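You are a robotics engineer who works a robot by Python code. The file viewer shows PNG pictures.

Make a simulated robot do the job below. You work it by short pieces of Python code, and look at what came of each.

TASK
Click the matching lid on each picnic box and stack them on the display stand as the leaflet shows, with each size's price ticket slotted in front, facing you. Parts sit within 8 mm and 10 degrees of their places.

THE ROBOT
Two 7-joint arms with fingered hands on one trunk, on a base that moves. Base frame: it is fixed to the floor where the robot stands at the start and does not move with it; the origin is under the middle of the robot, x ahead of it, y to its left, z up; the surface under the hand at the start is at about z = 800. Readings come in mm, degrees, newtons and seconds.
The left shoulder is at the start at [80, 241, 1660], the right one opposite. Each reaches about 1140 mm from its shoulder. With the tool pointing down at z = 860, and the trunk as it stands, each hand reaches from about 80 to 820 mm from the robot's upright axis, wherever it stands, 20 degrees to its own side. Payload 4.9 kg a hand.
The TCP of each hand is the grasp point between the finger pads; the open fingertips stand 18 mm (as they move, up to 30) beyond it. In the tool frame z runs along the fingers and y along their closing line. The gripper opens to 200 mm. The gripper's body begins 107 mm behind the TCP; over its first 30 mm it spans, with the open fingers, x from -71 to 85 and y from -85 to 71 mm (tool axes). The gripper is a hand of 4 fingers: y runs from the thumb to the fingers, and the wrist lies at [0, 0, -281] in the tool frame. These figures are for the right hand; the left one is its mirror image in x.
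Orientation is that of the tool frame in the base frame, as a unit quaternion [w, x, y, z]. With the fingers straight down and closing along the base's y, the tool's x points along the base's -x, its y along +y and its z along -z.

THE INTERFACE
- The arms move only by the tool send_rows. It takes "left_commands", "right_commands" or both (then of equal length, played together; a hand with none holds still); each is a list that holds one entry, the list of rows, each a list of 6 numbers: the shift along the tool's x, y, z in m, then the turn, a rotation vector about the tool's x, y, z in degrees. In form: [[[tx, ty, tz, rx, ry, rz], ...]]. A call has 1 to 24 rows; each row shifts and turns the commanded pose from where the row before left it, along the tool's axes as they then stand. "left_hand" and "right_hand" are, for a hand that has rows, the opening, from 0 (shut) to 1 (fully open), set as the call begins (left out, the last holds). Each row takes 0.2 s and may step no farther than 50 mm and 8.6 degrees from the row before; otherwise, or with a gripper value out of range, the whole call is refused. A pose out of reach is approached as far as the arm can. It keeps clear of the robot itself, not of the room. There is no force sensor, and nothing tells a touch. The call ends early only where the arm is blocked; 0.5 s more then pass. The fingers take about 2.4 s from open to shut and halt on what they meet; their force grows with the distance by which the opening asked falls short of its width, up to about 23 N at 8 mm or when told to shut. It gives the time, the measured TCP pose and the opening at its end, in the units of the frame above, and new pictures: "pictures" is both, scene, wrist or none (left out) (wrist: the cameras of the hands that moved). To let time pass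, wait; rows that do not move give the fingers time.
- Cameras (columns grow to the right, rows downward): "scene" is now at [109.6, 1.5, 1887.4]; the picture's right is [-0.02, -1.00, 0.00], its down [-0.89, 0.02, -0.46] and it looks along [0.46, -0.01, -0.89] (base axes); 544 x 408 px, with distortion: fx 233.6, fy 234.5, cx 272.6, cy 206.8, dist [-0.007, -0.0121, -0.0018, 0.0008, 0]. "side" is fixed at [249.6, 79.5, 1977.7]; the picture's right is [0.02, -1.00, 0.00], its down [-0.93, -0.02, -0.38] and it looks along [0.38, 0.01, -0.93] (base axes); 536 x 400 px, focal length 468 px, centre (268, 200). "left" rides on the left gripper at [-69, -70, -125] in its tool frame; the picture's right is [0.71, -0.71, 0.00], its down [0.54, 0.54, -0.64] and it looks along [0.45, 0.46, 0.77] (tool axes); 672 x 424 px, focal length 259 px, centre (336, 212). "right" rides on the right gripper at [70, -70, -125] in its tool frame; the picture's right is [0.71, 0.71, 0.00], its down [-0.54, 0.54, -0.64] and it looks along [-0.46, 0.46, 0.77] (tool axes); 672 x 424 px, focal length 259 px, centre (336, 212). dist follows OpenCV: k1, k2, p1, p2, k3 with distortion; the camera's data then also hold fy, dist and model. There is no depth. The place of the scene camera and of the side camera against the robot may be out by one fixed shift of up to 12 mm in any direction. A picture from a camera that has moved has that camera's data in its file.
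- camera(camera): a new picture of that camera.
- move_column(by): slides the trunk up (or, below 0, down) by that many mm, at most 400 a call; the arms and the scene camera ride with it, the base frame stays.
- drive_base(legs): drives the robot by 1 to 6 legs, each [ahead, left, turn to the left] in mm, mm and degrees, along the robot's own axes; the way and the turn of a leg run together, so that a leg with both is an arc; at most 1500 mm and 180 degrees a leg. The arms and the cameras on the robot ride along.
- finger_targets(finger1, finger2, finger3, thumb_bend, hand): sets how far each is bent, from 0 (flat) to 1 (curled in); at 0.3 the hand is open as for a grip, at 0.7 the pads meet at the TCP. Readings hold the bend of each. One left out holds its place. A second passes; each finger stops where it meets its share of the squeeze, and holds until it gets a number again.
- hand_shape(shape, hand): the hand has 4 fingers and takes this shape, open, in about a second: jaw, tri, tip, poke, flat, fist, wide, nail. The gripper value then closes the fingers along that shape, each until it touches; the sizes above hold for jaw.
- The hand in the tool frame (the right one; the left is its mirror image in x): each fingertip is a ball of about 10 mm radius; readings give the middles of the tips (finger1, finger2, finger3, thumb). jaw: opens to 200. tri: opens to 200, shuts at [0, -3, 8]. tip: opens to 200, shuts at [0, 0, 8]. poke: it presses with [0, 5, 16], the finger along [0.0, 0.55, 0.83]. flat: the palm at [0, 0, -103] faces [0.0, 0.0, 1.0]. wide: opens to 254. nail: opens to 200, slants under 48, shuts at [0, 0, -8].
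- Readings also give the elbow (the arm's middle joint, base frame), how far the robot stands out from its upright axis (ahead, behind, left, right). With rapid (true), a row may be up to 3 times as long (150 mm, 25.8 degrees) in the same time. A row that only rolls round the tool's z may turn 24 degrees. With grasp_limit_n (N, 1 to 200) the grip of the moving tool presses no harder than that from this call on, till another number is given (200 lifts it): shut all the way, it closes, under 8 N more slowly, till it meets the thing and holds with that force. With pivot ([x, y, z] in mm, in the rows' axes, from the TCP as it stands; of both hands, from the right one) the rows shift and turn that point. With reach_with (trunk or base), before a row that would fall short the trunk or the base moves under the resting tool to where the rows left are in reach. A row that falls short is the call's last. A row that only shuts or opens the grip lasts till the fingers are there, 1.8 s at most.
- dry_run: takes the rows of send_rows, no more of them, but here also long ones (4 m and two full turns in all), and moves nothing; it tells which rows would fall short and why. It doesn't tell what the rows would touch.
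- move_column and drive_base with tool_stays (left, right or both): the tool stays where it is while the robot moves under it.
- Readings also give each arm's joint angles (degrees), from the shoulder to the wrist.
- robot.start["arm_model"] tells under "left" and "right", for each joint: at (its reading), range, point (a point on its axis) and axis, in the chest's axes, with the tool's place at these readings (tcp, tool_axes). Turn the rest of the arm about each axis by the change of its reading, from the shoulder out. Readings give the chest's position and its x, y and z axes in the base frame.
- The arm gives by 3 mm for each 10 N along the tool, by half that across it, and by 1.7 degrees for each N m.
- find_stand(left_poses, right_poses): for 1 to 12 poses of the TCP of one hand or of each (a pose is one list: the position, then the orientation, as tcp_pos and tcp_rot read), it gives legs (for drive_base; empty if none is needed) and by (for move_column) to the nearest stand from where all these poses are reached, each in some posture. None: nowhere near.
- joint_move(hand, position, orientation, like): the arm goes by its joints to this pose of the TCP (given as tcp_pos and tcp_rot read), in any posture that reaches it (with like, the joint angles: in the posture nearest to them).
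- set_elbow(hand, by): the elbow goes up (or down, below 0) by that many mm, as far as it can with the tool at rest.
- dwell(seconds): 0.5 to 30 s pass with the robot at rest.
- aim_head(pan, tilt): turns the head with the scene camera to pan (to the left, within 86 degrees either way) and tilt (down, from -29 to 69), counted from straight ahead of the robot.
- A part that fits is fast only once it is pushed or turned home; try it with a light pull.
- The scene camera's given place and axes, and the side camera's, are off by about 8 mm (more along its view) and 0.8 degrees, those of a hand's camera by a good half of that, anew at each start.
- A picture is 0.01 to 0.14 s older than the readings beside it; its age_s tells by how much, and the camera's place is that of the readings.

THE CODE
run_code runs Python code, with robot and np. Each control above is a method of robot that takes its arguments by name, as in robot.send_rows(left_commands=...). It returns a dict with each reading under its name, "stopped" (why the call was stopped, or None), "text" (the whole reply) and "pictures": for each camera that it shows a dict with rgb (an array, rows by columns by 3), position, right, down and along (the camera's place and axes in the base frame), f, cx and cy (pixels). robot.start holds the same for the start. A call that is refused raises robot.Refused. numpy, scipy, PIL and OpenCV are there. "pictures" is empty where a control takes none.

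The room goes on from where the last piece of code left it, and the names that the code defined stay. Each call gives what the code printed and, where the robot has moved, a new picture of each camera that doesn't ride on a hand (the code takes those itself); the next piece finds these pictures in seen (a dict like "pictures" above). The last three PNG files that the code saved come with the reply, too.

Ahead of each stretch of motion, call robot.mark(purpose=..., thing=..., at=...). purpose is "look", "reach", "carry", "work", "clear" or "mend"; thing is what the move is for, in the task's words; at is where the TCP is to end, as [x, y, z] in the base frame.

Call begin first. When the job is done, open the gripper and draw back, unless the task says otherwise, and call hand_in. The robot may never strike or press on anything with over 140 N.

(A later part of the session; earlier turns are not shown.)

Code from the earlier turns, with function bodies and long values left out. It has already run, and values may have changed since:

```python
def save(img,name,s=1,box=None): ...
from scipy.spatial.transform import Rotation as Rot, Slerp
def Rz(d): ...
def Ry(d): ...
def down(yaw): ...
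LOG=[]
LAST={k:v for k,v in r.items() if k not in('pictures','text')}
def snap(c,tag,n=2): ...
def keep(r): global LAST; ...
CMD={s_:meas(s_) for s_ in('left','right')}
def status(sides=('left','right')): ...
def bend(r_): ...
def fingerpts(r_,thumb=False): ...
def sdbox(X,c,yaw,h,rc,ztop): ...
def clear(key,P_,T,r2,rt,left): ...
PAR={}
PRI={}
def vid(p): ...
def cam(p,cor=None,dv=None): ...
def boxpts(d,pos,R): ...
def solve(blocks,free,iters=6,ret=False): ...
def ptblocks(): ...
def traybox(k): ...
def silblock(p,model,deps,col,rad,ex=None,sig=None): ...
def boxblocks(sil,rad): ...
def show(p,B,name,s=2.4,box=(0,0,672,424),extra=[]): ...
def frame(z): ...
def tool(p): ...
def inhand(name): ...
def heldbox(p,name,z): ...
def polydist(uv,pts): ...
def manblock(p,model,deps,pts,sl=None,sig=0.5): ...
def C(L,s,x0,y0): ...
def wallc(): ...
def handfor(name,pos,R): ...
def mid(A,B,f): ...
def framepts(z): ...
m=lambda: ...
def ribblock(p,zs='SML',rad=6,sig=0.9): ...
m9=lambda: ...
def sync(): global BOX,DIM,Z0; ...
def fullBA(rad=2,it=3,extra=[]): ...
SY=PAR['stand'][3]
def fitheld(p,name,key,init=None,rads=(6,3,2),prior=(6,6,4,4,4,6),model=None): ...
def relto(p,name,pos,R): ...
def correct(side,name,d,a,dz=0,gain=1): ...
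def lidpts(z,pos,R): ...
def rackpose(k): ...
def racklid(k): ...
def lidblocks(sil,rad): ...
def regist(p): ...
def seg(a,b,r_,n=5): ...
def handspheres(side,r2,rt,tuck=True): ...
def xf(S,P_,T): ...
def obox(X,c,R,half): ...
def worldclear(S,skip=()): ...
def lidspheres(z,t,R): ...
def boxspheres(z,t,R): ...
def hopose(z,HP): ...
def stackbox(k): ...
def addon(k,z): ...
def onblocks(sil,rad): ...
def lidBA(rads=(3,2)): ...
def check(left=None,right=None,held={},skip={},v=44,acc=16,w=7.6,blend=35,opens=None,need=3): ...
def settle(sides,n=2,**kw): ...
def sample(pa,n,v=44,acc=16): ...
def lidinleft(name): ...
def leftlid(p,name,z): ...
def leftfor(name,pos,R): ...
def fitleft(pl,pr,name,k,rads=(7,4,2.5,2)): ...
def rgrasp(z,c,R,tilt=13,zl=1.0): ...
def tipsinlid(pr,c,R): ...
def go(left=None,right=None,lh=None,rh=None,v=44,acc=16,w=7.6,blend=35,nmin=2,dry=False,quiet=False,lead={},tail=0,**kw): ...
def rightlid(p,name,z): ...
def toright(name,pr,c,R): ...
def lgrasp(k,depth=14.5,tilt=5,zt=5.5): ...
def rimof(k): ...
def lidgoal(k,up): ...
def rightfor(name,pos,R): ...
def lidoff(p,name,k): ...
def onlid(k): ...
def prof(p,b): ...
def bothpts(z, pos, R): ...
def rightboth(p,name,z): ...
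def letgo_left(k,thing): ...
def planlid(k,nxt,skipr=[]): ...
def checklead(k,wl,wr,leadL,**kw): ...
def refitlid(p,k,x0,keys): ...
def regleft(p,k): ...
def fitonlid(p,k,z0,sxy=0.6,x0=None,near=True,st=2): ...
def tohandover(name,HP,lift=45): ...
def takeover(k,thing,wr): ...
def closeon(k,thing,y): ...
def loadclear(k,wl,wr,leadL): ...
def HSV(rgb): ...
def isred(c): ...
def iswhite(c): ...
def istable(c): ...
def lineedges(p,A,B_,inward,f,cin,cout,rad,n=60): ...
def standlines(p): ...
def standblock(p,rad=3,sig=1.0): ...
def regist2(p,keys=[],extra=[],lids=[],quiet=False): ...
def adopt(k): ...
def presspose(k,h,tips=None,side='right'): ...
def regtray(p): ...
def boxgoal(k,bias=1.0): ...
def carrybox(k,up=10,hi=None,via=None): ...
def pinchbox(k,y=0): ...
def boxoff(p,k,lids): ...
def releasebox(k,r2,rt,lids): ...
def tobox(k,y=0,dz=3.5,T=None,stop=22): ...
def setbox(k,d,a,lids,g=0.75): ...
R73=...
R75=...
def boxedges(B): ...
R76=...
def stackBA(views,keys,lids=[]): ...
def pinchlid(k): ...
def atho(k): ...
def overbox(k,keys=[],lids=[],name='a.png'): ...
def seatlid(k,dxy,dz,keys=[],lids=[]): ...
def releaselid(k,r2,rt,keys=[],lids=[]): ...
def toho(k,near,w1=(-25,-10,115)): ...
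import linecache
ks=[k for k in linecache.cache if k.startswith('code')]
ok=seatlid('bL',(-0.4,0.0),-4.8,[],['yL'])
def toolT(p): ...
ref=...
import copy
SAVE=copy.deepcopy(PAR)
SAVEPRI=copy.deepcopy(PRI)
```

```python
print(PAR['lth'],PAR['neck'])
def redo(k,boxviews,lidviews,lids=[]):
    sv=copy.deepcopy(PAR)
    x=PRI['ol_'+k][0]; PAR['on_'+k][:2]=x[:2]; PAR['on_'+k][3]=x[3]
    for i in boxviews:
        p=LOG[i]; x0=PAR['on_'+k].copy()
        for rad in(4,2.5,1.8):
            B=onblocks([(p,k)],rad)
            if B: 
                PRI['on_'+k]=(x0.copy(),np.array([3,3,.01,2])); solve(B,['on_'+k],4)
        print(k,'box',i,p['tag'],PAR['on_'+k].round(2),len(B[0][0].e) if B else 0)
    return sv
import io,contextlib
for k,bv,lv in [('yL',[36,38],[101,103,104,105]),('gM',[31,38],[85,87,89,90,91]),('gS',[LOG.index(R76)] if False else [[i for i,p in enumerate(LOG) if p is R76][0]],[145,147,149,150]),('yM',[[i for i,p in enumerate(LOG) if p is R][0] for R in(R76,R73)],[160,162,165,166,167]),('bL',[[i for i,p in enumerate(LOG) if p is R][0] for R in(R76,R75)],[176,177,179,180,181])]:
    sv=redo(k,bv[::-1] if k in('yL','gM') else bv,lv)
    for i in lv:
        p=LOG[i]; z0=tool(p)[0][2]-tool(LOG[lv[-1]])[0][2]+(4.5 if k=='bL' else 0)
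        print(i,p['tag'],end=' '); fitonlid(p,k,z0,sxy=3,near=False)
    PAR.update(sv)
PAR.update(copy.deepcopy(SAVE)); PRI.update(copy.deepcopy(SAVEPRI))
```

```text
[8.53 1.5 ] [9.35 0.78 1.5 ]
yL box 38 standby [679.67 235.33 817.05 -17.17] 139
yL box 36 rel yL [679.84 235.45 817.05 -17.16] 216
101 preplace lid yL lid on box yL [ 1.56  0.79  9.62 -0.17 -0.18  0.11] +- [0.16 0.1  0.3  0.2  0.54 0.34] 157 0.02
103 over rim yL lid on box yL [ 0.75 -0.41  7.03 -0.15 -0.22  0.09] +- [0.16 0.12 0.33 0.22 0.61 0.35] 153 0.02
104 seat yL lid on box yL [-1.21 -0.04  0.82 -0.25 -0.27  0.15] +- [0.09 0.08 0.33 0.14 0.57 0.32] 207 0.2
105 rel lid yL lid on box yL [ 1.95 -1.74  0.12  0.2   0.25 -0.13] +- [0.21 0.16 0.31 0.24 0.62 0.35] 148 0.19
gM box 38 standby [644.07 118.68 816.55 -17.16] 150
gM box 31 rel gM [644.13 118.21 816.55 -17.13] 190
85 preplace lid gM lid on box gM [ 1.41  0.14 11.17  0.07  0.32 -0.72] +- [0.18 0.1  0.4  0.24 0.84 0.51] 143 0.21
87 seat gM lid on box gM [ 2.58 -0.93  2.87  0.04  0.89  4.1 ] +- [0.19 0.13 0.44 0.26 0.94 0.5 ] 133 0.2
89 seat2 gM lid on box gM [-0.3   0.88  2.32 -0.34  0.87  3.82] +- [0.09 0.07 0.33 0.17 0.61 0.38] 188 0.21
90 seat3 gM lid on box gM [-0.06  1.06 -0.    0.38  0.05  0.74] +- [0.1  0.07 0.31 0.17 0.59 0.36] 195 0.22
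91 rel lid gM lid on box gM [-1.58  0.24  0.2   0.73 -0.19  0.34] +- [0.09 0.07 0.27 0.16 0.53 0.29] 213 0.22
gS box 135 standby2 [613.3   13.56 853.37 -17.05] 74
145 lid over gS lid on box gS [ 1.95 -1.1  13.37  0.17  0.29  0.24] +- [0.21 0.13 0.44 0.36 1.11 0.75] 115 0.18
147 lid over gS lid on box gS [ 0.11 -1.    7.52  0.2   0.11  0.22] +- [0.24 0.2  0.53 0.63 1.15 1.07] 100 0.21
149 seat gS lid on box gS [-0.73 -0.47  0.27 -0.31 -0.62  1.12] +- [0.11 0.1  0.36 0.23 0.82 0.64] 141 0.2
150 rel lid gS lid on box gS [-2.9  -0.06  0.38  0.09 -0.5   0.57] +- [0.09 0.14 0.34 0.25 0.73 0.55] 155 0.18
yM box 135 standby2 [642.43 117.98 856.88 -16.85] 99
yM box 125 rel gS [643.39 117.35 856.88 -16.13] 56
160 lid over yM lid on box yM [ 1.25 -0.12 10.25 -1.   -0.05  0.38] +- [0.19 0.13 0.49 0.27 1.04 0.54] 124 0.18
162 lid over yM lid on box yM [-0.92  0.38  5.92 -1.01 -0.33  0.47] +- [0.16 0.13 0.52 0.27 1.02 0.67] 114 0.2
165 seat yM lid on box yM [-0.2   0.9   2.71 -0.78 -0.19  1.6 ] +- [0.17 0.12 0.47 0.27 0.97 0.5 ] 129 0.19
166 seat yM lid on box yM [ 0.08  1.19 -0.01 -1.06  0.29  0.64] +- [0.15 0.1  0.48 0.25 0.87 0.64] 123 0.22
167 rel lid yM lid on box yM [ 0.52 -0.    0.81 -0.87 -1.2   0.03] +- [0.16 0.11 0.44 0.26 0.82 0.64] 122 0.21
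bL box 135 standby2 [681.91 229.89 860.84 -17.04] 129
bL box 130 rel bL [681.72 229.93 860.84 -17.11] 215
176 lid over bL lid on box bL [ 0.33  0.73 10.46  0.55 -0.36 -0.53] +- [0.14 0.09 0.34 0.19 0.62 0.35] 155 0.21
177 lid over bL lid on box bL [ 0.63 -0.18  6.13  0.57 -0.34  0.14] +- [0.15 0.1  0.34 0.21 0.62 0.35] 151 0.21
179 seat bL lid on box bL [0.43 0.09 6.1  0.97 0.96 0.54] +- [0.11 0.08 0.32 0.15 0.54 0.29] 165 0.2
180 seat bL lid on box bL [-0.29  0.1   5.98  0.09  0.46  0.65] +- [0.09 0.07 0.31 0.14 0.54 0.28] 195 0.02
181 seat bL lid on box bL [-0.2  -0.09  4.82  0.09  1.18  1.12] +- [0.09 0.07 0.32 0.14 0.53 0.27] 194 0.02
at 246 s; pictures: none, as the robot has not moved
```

```python
from PIL import Image
def crop(p,box,s): 
    return np.array(Image.fromarray(p['rgb']).crop(box).resize(((box[2]-box[0])*s,(box[3]-box[1])*s),Image.BICUBIC))
A=crop(LOG[103],(210,40,450,300),4); B_=crop(LOG[181],(210,40,450,300),4)
Image.fromarray(np.hstack([A,B_])).save('a.png')
g=lambda im:np.clip((im.astype(float)/255)**0.8*255,0,255).astype(np.uint8)
Image.fromarray(np.hstack([crop(LOG[i],(220,60,360,220),5) for i in(177,179,181)])).save('b.png')
L83=snap('left','look',2); save(L83['rgb'],'c.png',2)
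```

```text
at 246 s; pictures: a.png, c.png
```

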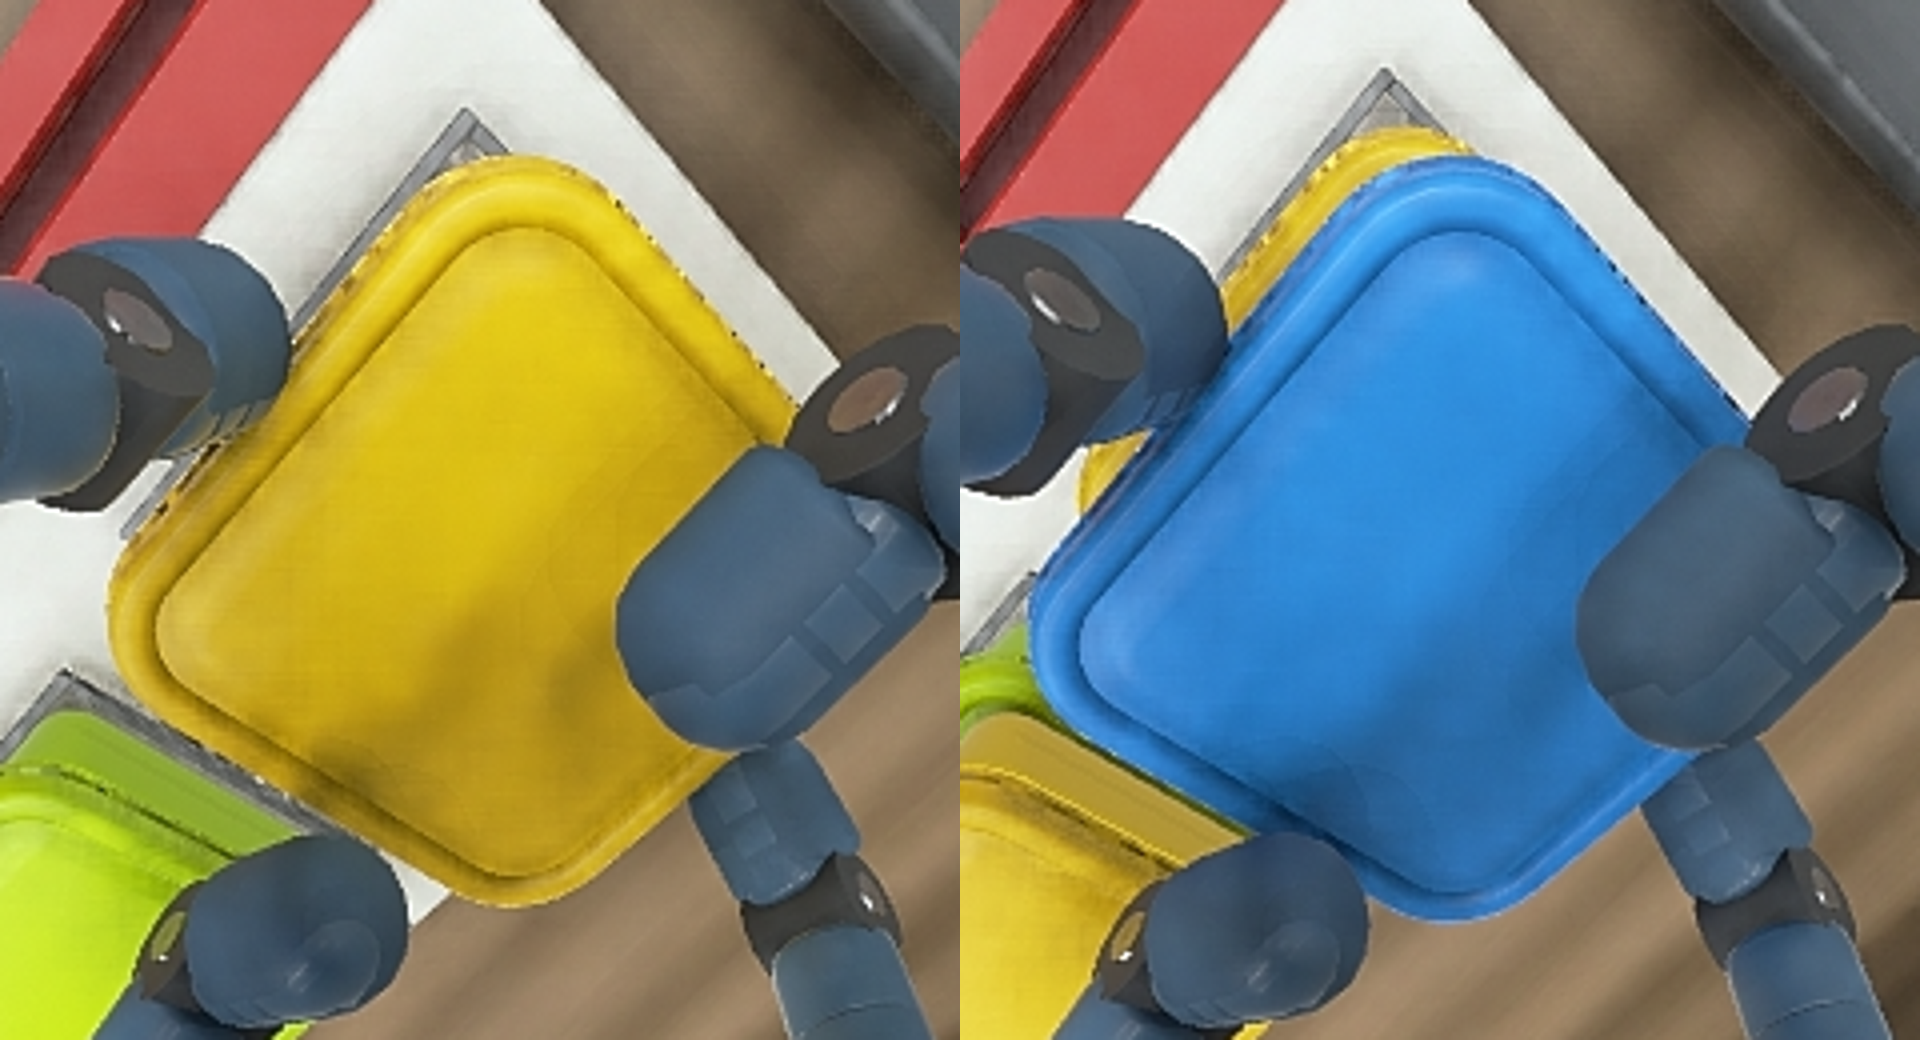

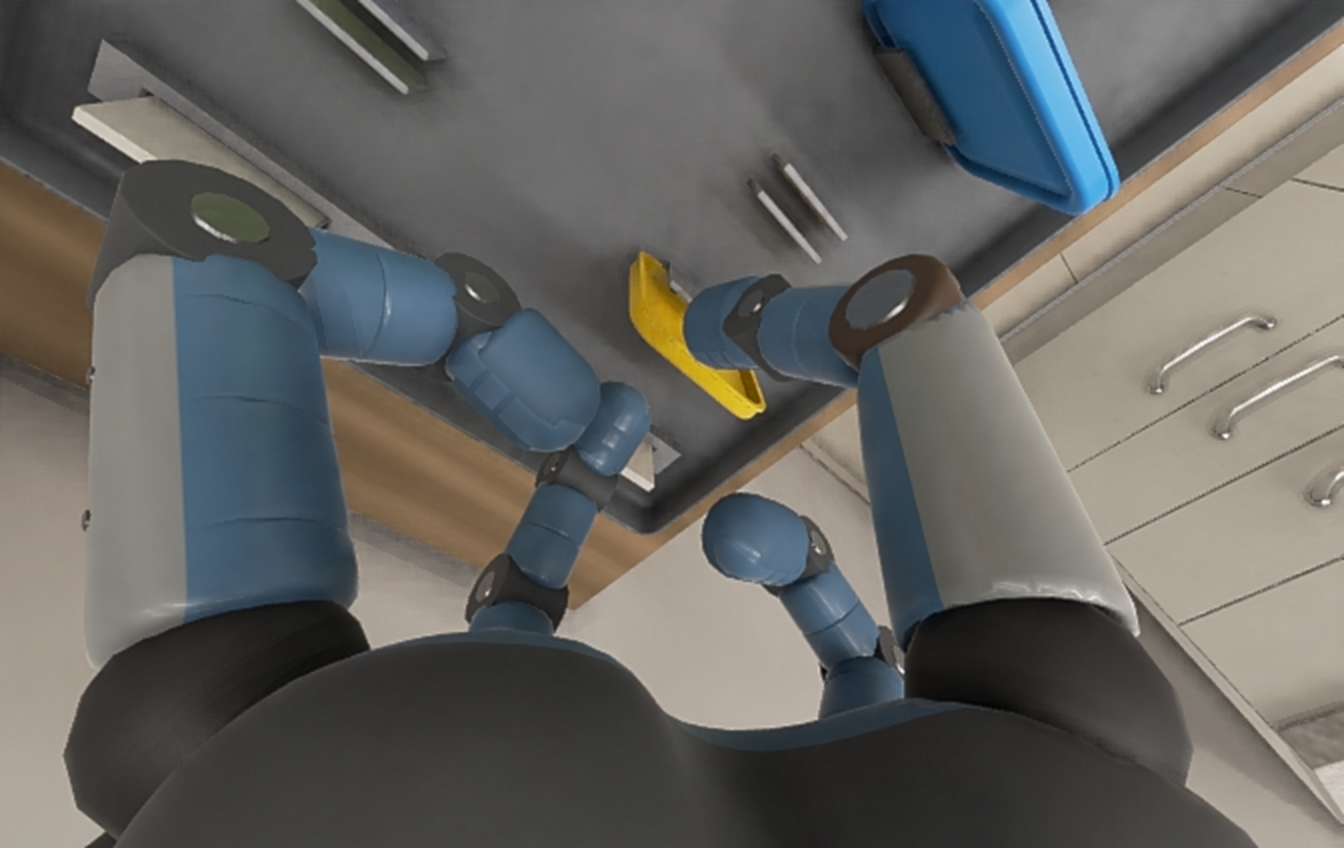

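```python
p0,T0=CMD['right']
robot.mark(purpose='mend',thing='blue large lid',at=(p0+[-1.6,1.2,-1.5]).round().tolist())
go(right=[(p0+[-1.5,1.3,2.6],T0)],nmin=1,quiet=True)
ok=seatlid('bL',(0,0),-4.0,[],['yL']); print(ok)
```

```text
right t 246.9 pos [677.7 231.7 908.1] err [0.07 1.6  0.41] rot err [-0.17 -0.13  0.31] w 65.8 fingers bend [0.75, 0.5, 0.75, 0.5] 
   tips [[34.9, 0.0, -38.6], [1.5, 59.0, 8.9], [-34.7, 0.3, -38.9], [0.3, -56.5, 6.3]] q [-66.9, 24.6, 49.0, 74.4, -7.9, -84.0, 27.3] chest z 1611.2
dv [ 1.24 -0.68  0.13 -0.02 -0.09 -0.  ] +- [0.27 0.29 0.54] [(69, 0.22), (42, 0.18)]
lid on box bL [-2.65  0.61  1.31 -0.28 -0.18  0.26] +- [0.09 0.08 0.31 0.14 0.55 0.29] 193 0.05
lid in right [-0.91 -1.56  5.44] [  1.34 -12.36  -0.09] tips in lid [array([-2.85, 60.62, -1.48]), array([ -1.6 , -54.9 ,  -1.85])]
True
at 247 s; pictures: scene, side, a.png
```

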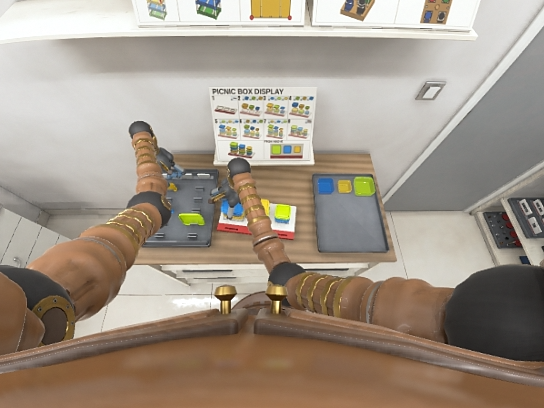

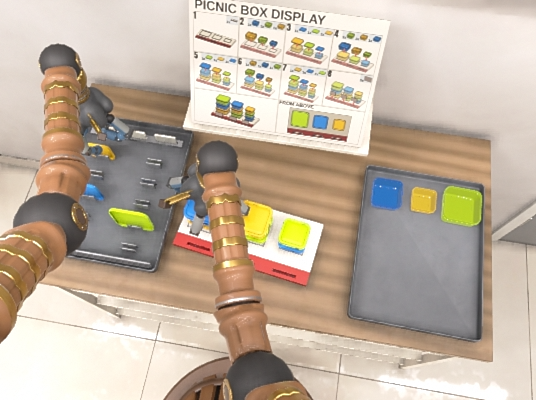

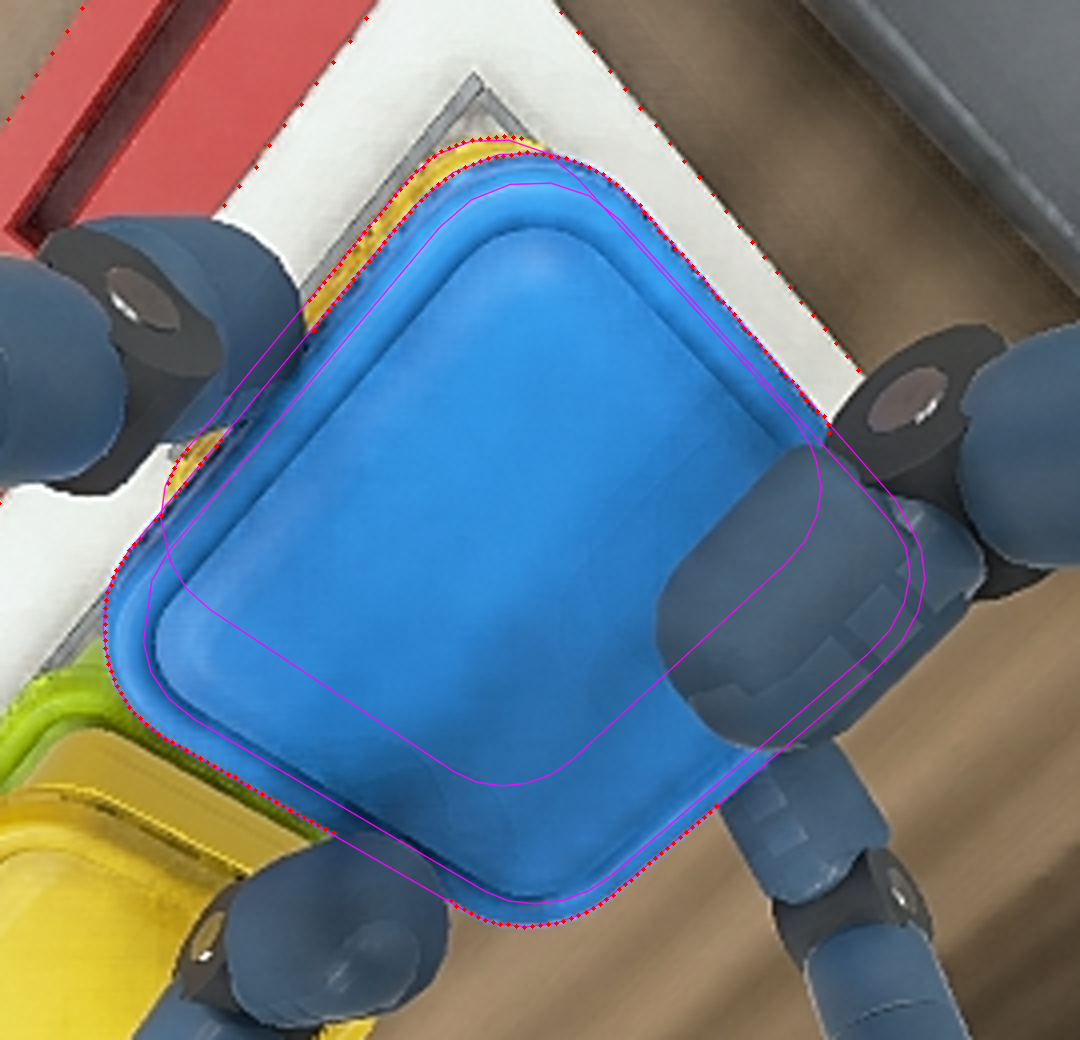

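```python
p0,T0=CMD['right']; robot.mark(purpose='carry',thing='blue large lid',at=(p0+[2,0,0]).round().tolist())
go(right=[(p0+[2.0,0.2,0.3],T0)],nmin=1)
ok=releaselid('bL',66,63,[],['yL']); print(ok, PAR['ol_bL']-np.r_[frame('L'),SY,0,0])
```

```text
right t 248.1 pos [679.  231.6 907.1] err [-0.63  1.3  -0.89] rot err [-0.14  0.03  0.32] w 65.8 fingers bend [0.75, 0.5, 0.75, 0.5] 
   tips [[34.9, 0.0, -38.6], [1.5, 59.0, 8.9], [-34.7, 0.3, -38.9], [0.3, -56.5, 6.3]] q [-66.6, 24.9, 48.9, 74.0, -8.0, -83.9, 27.2] chest z 1611.1
right t 249.0 pos [679.6 231.5 905.9] err [-0.03  1.2  -2.09] rot err [-0.14  0.03  0.32] w 72.5 fingers bend [0.75, 0.46, 0.75, 0.48] 
   tips [[34.9, 0.0, -38.6], [0.5, 68.7, 9.2], [-34.7, 0.3, -38.9], [-0.1, -65.7, 8.1]] q [-66.6, 24.8, 48.9, 73.9, -8.0, -83.9, 27.2] chest z 1610.6
dv [-0.25 -0.48 -1.39 -0.02 -0.08  0.  ] +- [0.27 0.3  0.57] [(70, 0.53), (64, 0.45)]
lid on box bL [-1.59  1.43 -0.79 -0.15 -0.01  0.09] +- [0.08 0.07 0.27 0.13 0.48 0.24] 216 0.01
lid in right [ 0.3  -0.16  2.82] [  1.23 -12.33  -0.07] tips in lid [array([-1.32, 68.98, -4.73]), array([ -0.97, -65.41,  -6.63])]
bL off its frame by [-1.48 -1.19 43.99 -0.11]
True [-1.48 -1.19 83.21 -0.11 -0.01  0.09]
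at 249 s; pictures: scene, side, a.png
```

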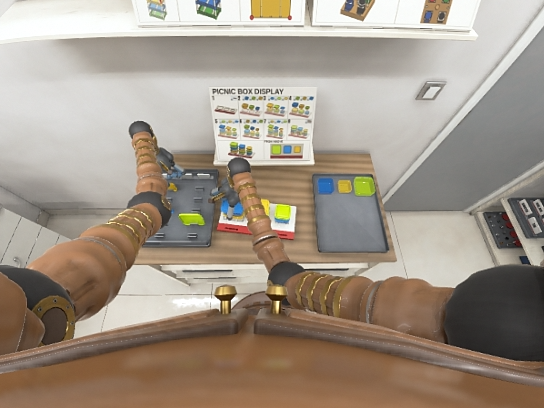

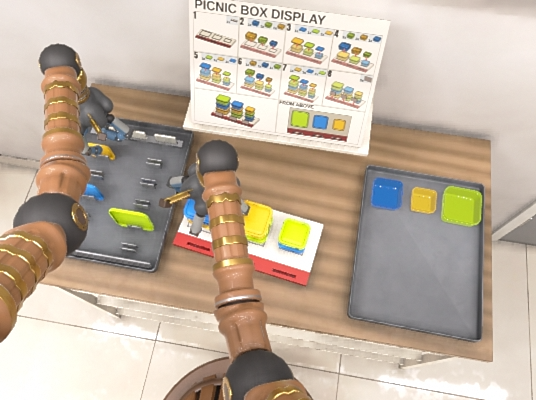

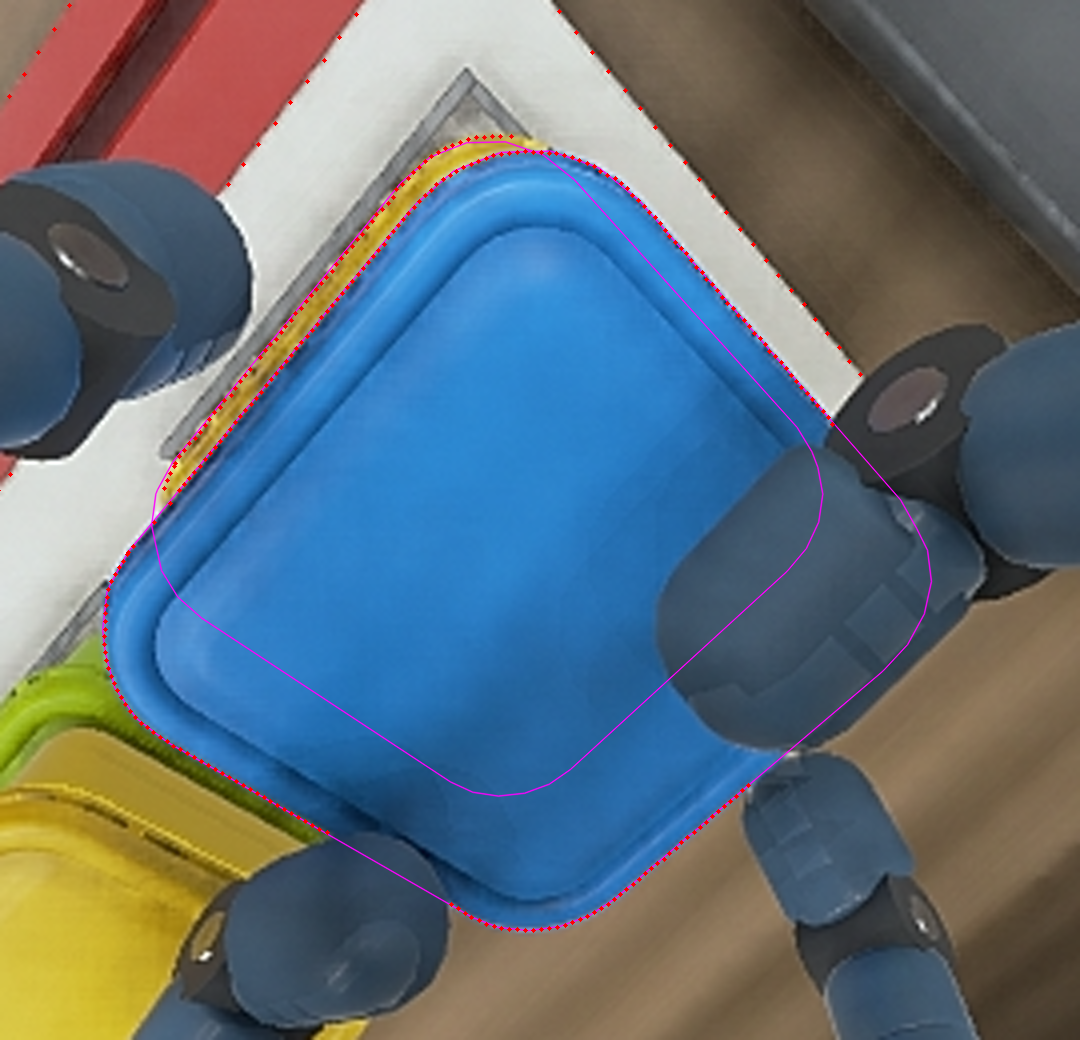

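```python
def refitstack(p,low,top,show_=True):
    """stand-only registration, then the lower lid(s) in x,y,yaw and the top lid"""
    PAR[vid(p)][:]=0; B=regist2(p,[]); BB=[]
    for k in low:
        x0=PAR['ol_'+k].copy(); PRI['ol_'+k]=(x0.copy(),np.array([2,2,.05,.7,.02,.02]))
        for rad in(3.5,2.5,1.8):
            b=silblock(p,lambda k=k:onlid(k),['ol_'+k],k[0],rad)
            if b: sd=solve([b],['ol_'+k],5)
        if b: print(k,'moved',(PAR['ol_'+k]-x0)[[0,1,3]],'+-',sd['ol_'+k][[0,1,3]],len(b[0].e)); adopt(k); BB.append(b)
    if top: BB.append(fitonlid(p,top,0,sxy=3,near=False)); adopt(top)
    if show_: show(p,B+BB,'a.png',3,(170,0,600,330))
p=LOG[-1]; refitstack(p,['yL'],'bL')
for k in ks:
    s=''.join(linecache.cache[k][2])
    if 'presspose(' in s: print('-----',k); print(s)
```

```text
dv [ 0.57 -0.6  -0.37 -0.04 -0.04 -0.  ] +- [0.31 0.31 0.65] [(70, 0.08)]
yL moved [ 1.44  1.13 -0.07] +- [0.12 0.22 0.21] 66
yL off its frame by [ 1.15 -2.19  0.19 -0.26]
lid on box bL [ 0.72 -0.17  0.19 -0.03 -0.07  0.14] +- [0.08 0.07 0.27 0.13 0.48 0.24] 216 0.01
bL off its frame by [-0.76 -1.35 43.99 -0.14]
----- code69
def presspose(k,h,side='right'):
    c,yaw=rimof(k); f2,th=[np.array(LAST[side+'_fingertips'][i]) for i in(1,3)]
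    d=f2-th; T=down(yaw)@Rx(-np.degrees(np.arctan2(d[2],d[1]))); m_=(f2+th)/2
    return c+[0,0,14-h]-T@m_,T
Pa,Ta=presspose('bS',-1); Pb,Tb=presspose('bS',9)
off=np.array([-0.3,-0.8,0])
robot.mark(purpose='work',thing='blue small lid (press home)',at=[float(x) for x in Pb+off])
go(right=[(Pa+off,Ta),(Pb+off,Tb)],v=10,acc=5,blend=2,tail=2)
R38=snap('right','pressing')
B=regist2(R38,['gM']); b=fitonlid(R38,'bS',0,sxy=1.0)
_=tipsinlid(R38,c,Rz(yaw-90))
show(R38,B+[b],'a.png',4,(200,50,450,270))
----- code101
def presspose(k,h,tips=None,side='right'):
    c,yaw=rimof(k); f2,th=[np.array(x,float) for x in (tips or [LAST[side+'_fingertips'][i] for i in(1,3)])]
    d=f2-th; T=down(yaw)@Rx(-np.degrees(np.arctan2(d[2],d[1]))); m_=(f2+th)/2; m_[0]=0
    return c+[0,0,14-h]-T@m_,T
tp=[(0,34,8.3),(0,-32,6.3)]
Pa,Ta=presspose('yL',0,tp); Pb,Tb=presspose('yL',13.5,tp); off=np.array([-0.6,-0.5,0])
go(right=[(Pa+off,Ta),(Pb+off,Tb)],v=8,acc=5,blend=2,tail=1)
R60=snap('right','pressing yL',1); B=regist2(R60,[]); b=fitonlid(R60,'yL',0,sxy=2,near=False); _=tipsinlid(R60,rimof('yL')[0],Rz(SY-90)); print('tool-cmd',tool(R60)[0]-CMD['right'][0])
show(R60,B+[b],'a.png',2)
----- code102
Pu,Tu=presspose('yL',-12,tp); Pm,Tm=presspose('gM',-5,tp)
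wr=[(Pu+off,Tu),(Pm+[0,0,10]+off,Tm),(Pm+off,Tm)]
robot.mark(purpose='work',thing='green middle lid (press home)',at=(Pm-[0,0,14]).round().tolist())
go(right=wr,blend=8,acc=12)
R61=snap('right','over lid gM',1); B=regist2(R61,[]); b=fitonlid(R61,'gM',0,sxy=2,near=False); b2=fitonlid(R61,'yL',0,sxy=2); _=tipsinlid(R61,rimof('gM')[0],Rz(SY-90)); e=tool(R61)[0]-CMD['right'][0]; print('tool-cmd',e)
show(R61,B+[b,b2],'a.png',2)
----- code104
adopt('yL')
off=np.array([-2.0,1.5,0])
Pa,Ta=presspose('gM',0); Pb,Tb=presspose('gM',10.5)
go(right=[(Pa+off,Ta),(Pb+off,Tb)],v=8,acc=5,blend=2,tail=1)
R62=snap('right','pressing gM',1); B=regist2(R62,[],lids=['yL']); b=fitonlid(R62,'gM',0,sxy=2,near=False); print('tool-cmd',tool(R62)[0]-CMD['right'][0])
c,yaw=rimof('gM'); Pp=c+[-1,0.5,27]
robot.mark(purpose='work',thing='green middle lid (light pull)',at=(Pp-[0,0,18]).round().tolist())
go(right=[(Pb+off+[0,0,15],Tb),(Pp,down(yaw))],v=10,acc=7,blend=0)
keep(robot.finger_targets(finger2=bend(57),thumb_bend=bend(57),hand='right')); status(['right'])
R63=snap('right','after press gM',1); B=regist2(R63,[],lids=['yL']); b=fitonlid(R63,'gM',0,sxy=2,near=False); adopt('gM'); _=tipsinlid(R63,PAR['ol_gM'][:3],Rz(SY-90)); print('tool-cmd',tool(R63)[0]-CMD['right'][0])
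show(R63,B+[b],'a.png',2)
at 249 s; pictures: a.png
```

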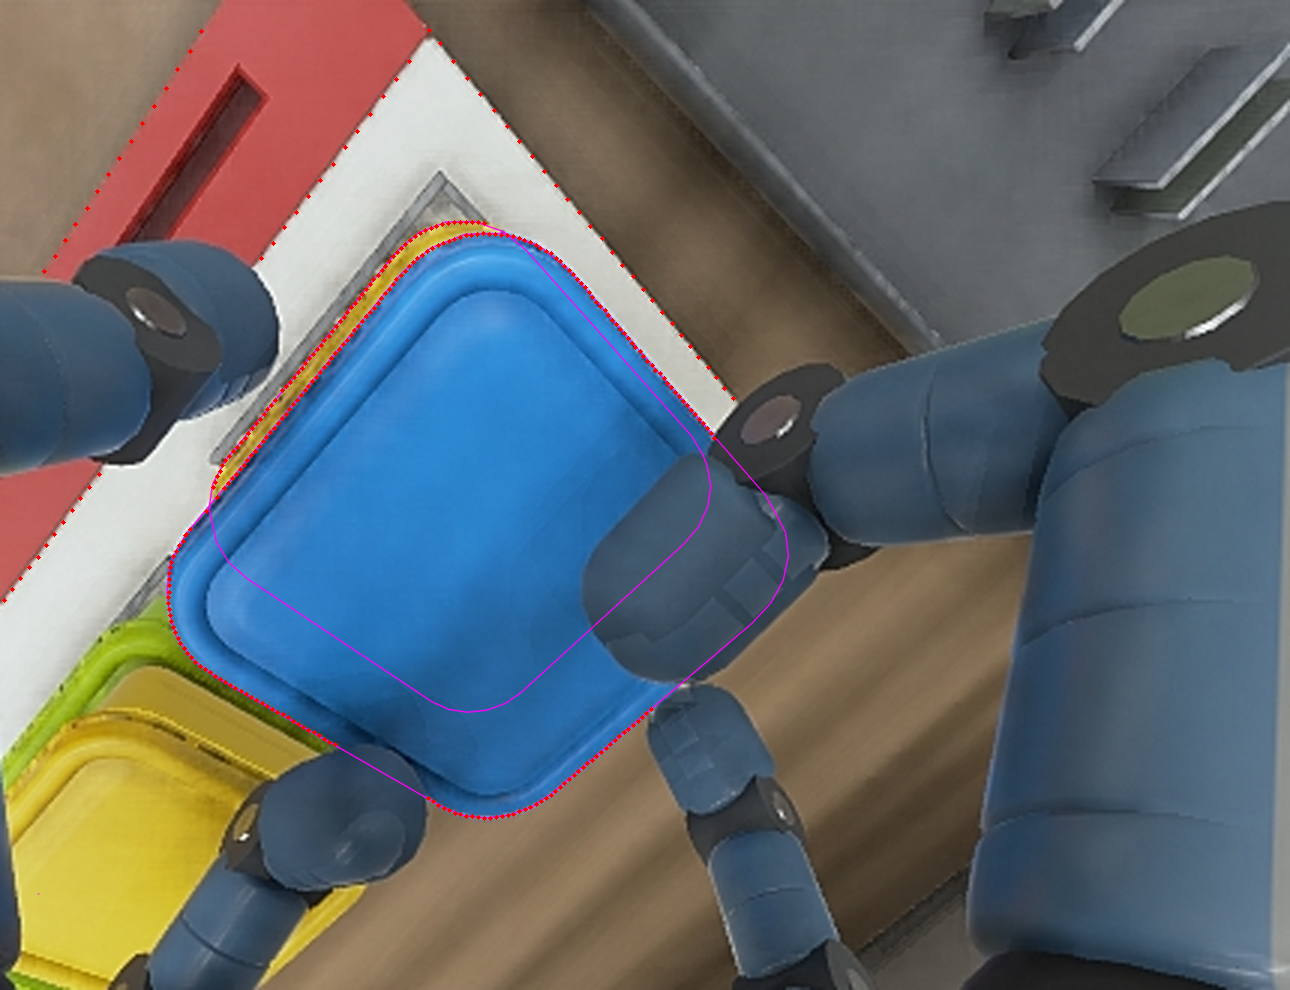

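```python
c,yaw=rimof('bL'); p0,T0=CMD['right']; Pp=c+[-1,-0.5,29]
robot.mark(purpose='work',thing='blue large lid (press home)',at=(c+[0,0,12]).round().tolist())
go(right=[(p0+[0,0,10],T0),(Pp,down(yaw))],v=14,acc=8,blend=4)
keep(robot.finger_targets(finger2=bend(25),thumb_bend=bend(25),hand='right')); status(['right'])
R84=snap('right','over lid bL',1); refitstack(R84,['yL'],'bL'); _=tipsinlid(R84,rimof('bL')[0],Rz(SY-90)); e=tool(R84)[0]-CMD['right'][0]; print('tool-cmd',e)
```

```text
right t 250.3 pos [679.5 230.5 929.5] err [-0.38 -0.19 -0.35] rot err [-0.32  0.05  0.17] w 71.7 fingers bend [0.75, 0.47, 0.75, 0.48] 
   tips [[34.9, 0.0, -38.6], [0.5, 68.7, 9.2], [-34.7, 0.3, -38.9], [-0.7, -64.0, 8.0]] q [-64.8, 31.0, 45.3, 68.4, -21.7, -91.0, 30.8] chest z 1610.3
right t 251.5 pos [681.  230.5 929.5] err [ 1.12 -0.19 -0.35] rot err [-0.32  0.05  0.26] w 48.4 fingers bend [0.75, 0.55, 0.75, 0.64] 
   tips [[34.9, 0.0, -38.6], [-0.1, 45.0, 12.8], [-34.7, 0.3, -38.9], [-0.8, -25.0, 8.0]] q [-64.7, 31.1, 45.2, 68.3, -21.7, -91.0, 30.8] chest z 1610.3
dv [ 0.02 -0.01 -0.58  0.02 -0.01  0.04] +- [0.35 0.57 0.59] [(65, 0.23)]
yL moved [ 0.59  0.55 -0.12] +- [0.53 0.17 0.26] 54
yL off its frame by [ 1.74 -1.64  0.19 -0.38]
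lid on box bL [-5.47  2.14  0.97  0.2  -0.7   0.86] +- [1.45 0.54 1.65 0.31 1.82 0.92] 88 0.03
bL off its frame by [-6.24  0.79 43.99  0.07]
lid in right [-0.17 -5.89 27.95] [0.04 0.18 0.04] tips in lid [array([-0.15, 50.88, 15.19]), array([  0.59, -19.12,  19.94])]
tool-cmd [ 1.22  1.16 -1.05]
at 252 s; pictures: scene, side, a.png
```

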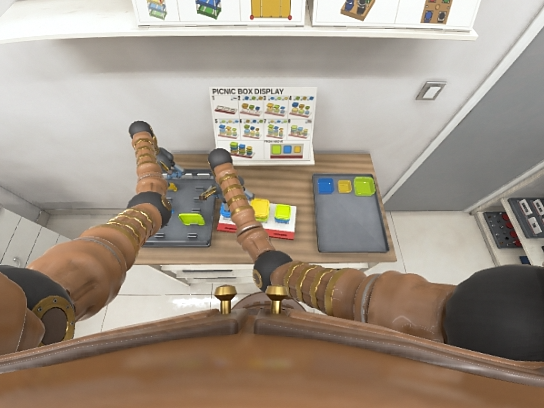

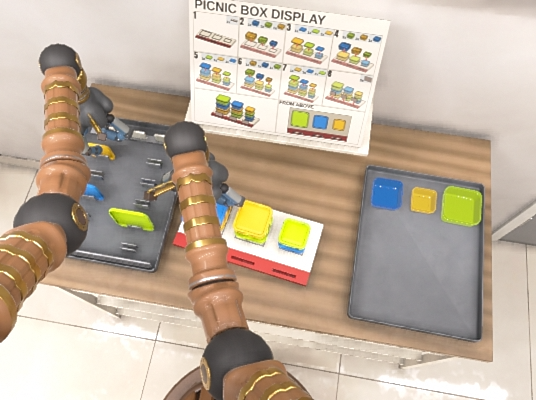

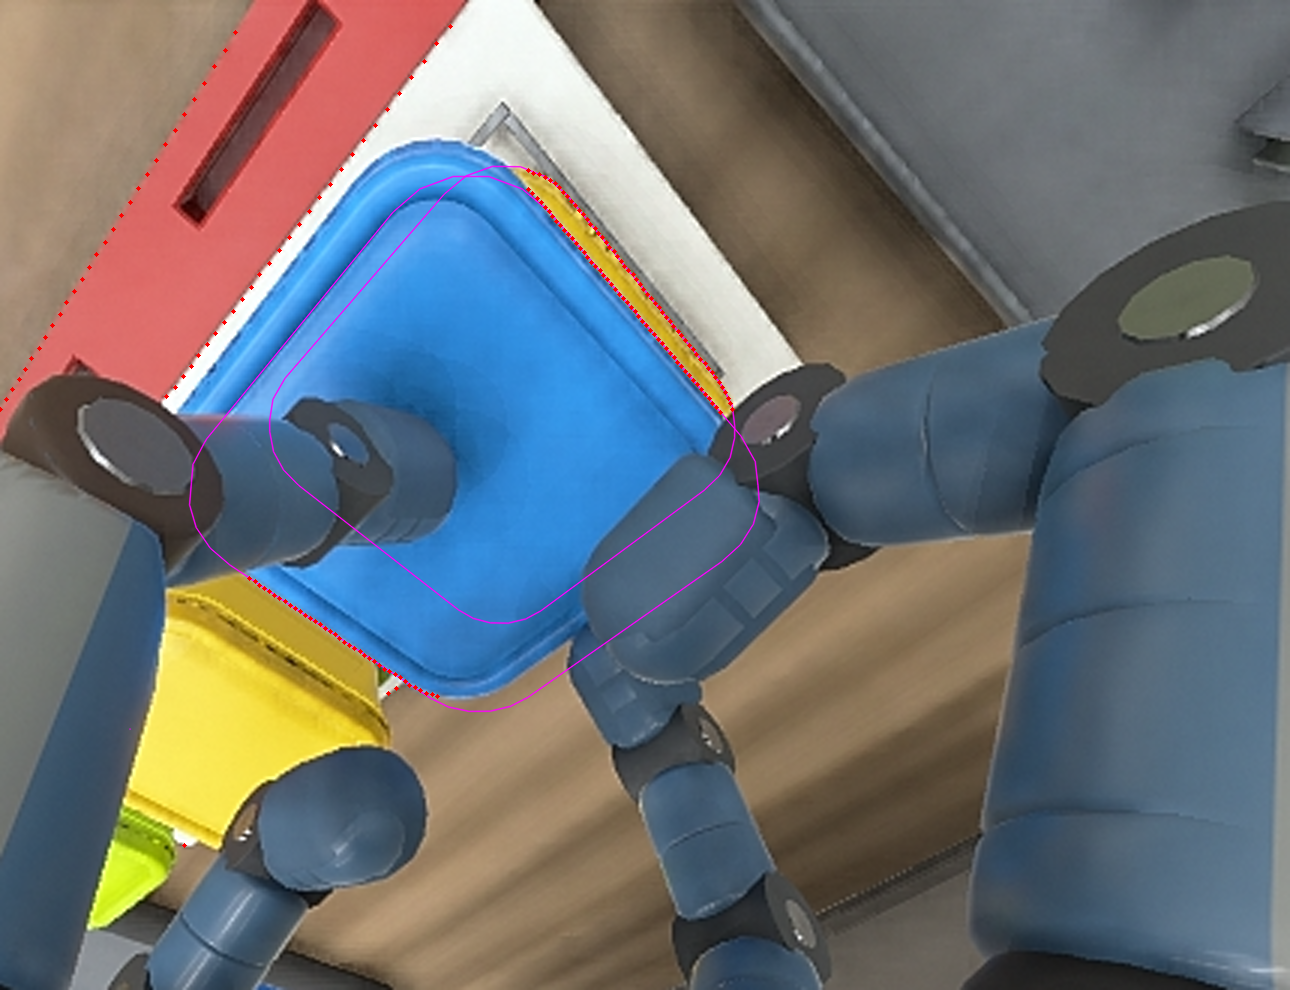

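```python
x=PAR['ol_bL'].copy(); x[:2]=np.array([680.9,231.2])+Rz(SY)[:2,0]*-17; x[2]=901; x[3:]=[SY,0,0]
PAR['on_bL'][:2]=x[:2]
for it in range(2):
    b=fitonlid(R84,'bL',0,sxy=5,near=False); adopt('bL')
show(R84,[b],'a.png',4,(190,20,470,280))
S84=snap('side','drag',4); save(S84['rgb'],'b.png',6,(160,160,340,300))
print(PAR['ol_bL'],Rz(SY).T@(PAR['ol_bL'][:3]-frame('L'))); _=tipsinlid(R84,PAR['ol_bL'][:3],Rz(SY-90))
```

```text
lid on box bL [ 3.49 -0.66  1.3   0.18 -0.49  0.42] +- [0.52 0.28 1.14 0.22 1.2  0.7 ] 124 0.01
bL off its frame by [-13.5    3.    43.99   0.24]
lid on box bL [-0.11  0.08  1.76  0.05 -0.02  0.33] +- [0.07 0.11 0.59 0.13 0.66 0.39] 195 0.03
bL off its frame by [-13.6    3.08  43.99   0.29]
[668.04 235.63 902.61 -16.83  -0.02   0.33] [-13.91  -1.06  85.76]
lid in right [ -0.14 -13.61  26.19] [0.04 0.18 0.04] tips in lid [array([-0.13, 58.6 , 13.43]), array([  0.61, -11.4 ,  18.18])]
at 252 s; pictures: a.png, b.png
```

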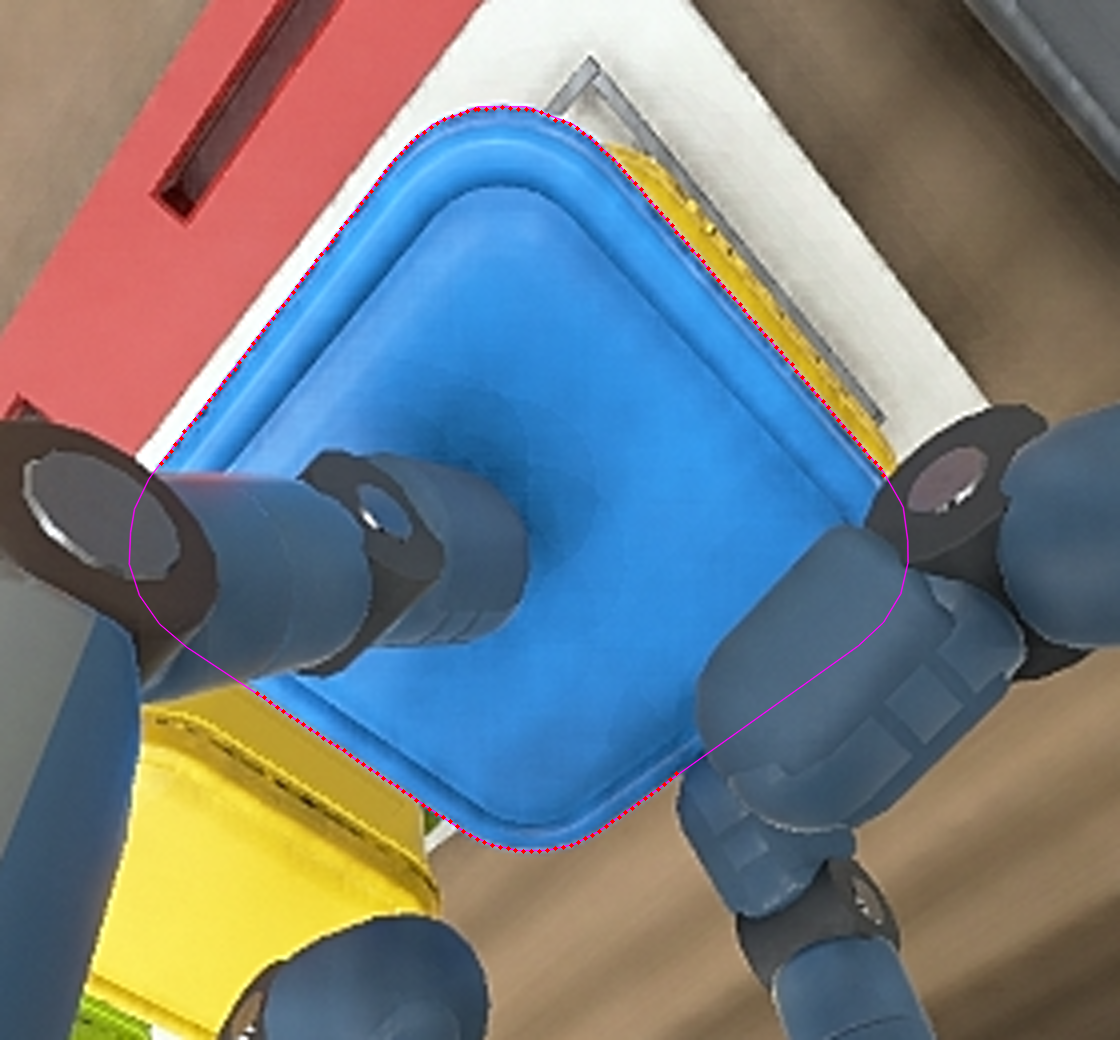

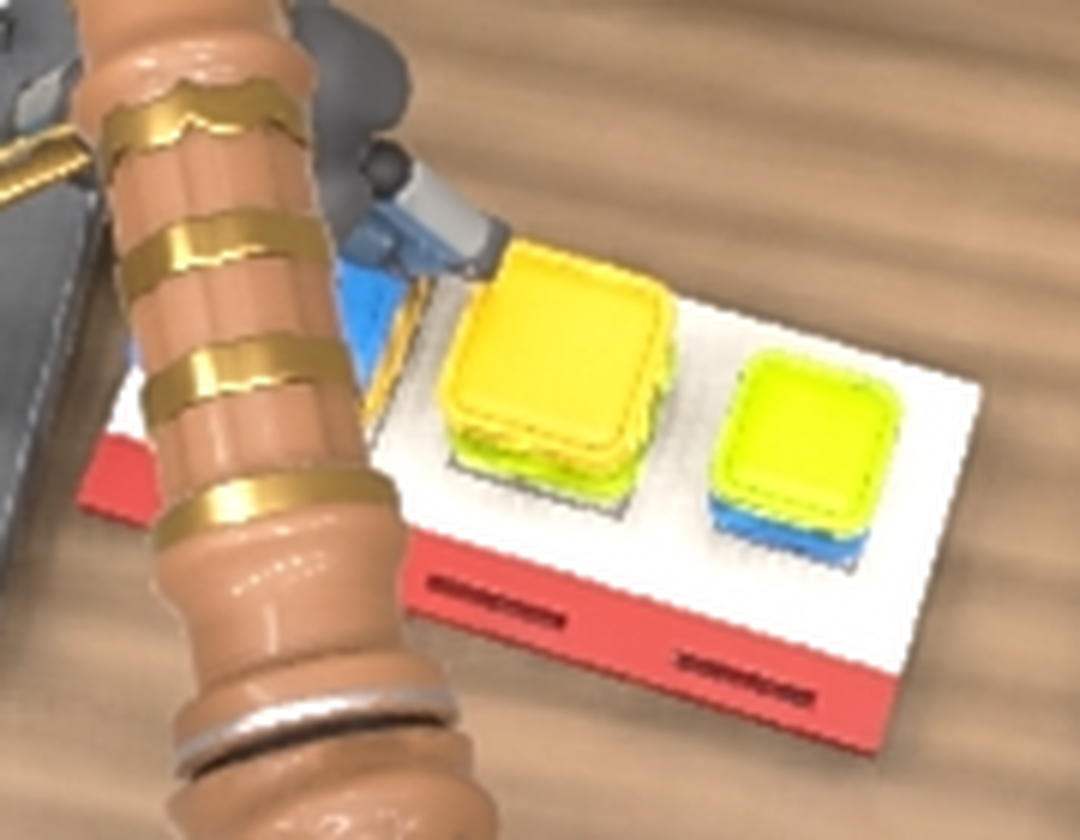

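```python
p0,T0=CMD['right']; c,yaw=rimof('bL')
robot.mark(purpose='mend',thing='blue large lid (press home)',at=(c+[0,0,12]).round().tolist())
go(right=[(p0+[1,-0.3,9],T0),(c+[-1,-1,40],T0)],v=10,acc=8,blend=0,tail=2)
R85=snap('right','over lid bL',1); refitstack(R85,['yL'],'bL'); _=tipsinlid(R85,rimof('bL')[0],Rz(SY-90)); e=tool(R85)[0]-CMD['right'][0]; print('tool-cmd',e)
```

```text
right t 253.2 pos [666.6 236.5 940.2] err [-0.44  1.87 -0.65] rot err [-0.32  0.05  0.26] w 46.0 fingers bend [0.75, 0.64, 0.75, 0.65] 
   tips [[34.9, 0.0, -38.6], [0.4, 25.5, 8.3], [-34.7, 0.3, -38.9], [-0.3, -22.2, 5.5]] q [-66.8, 29.7, 45.2, 71.9, -20.9, -93.4, 31.6] chest z 1610.3
dv [ 0.01 -0.   -0.35  0.01 -0.    0.01] +- [0.36 0.58 0.64] [(60, 0.21)]
yL moved [-0.43 -1.01  0.04] +- [0.62 0.19 0.3 ] 46
yL off its frame by [ 1.31 -2.65  0.19 -0.35]
lid on box bL [-1.9  -0.52  1.25  0.09 -0.13  0.74] +- [0.1  0.37 1.23 0.2  1.08 0.55] 113 0.01
bL off its frame by [-15.5    2.56  43.99   0.38]
lid in right [-0.39 -2.01 38.15] [0.   0.33 0.07] tips in lid [array([-1.  , 27.51, 29.85]), array([ -0.25, -20.19,  32.65])]
tool-cmd [ 1.2   0.47 -1.85]
at 253 s; pictures: scene, side, a.png
```

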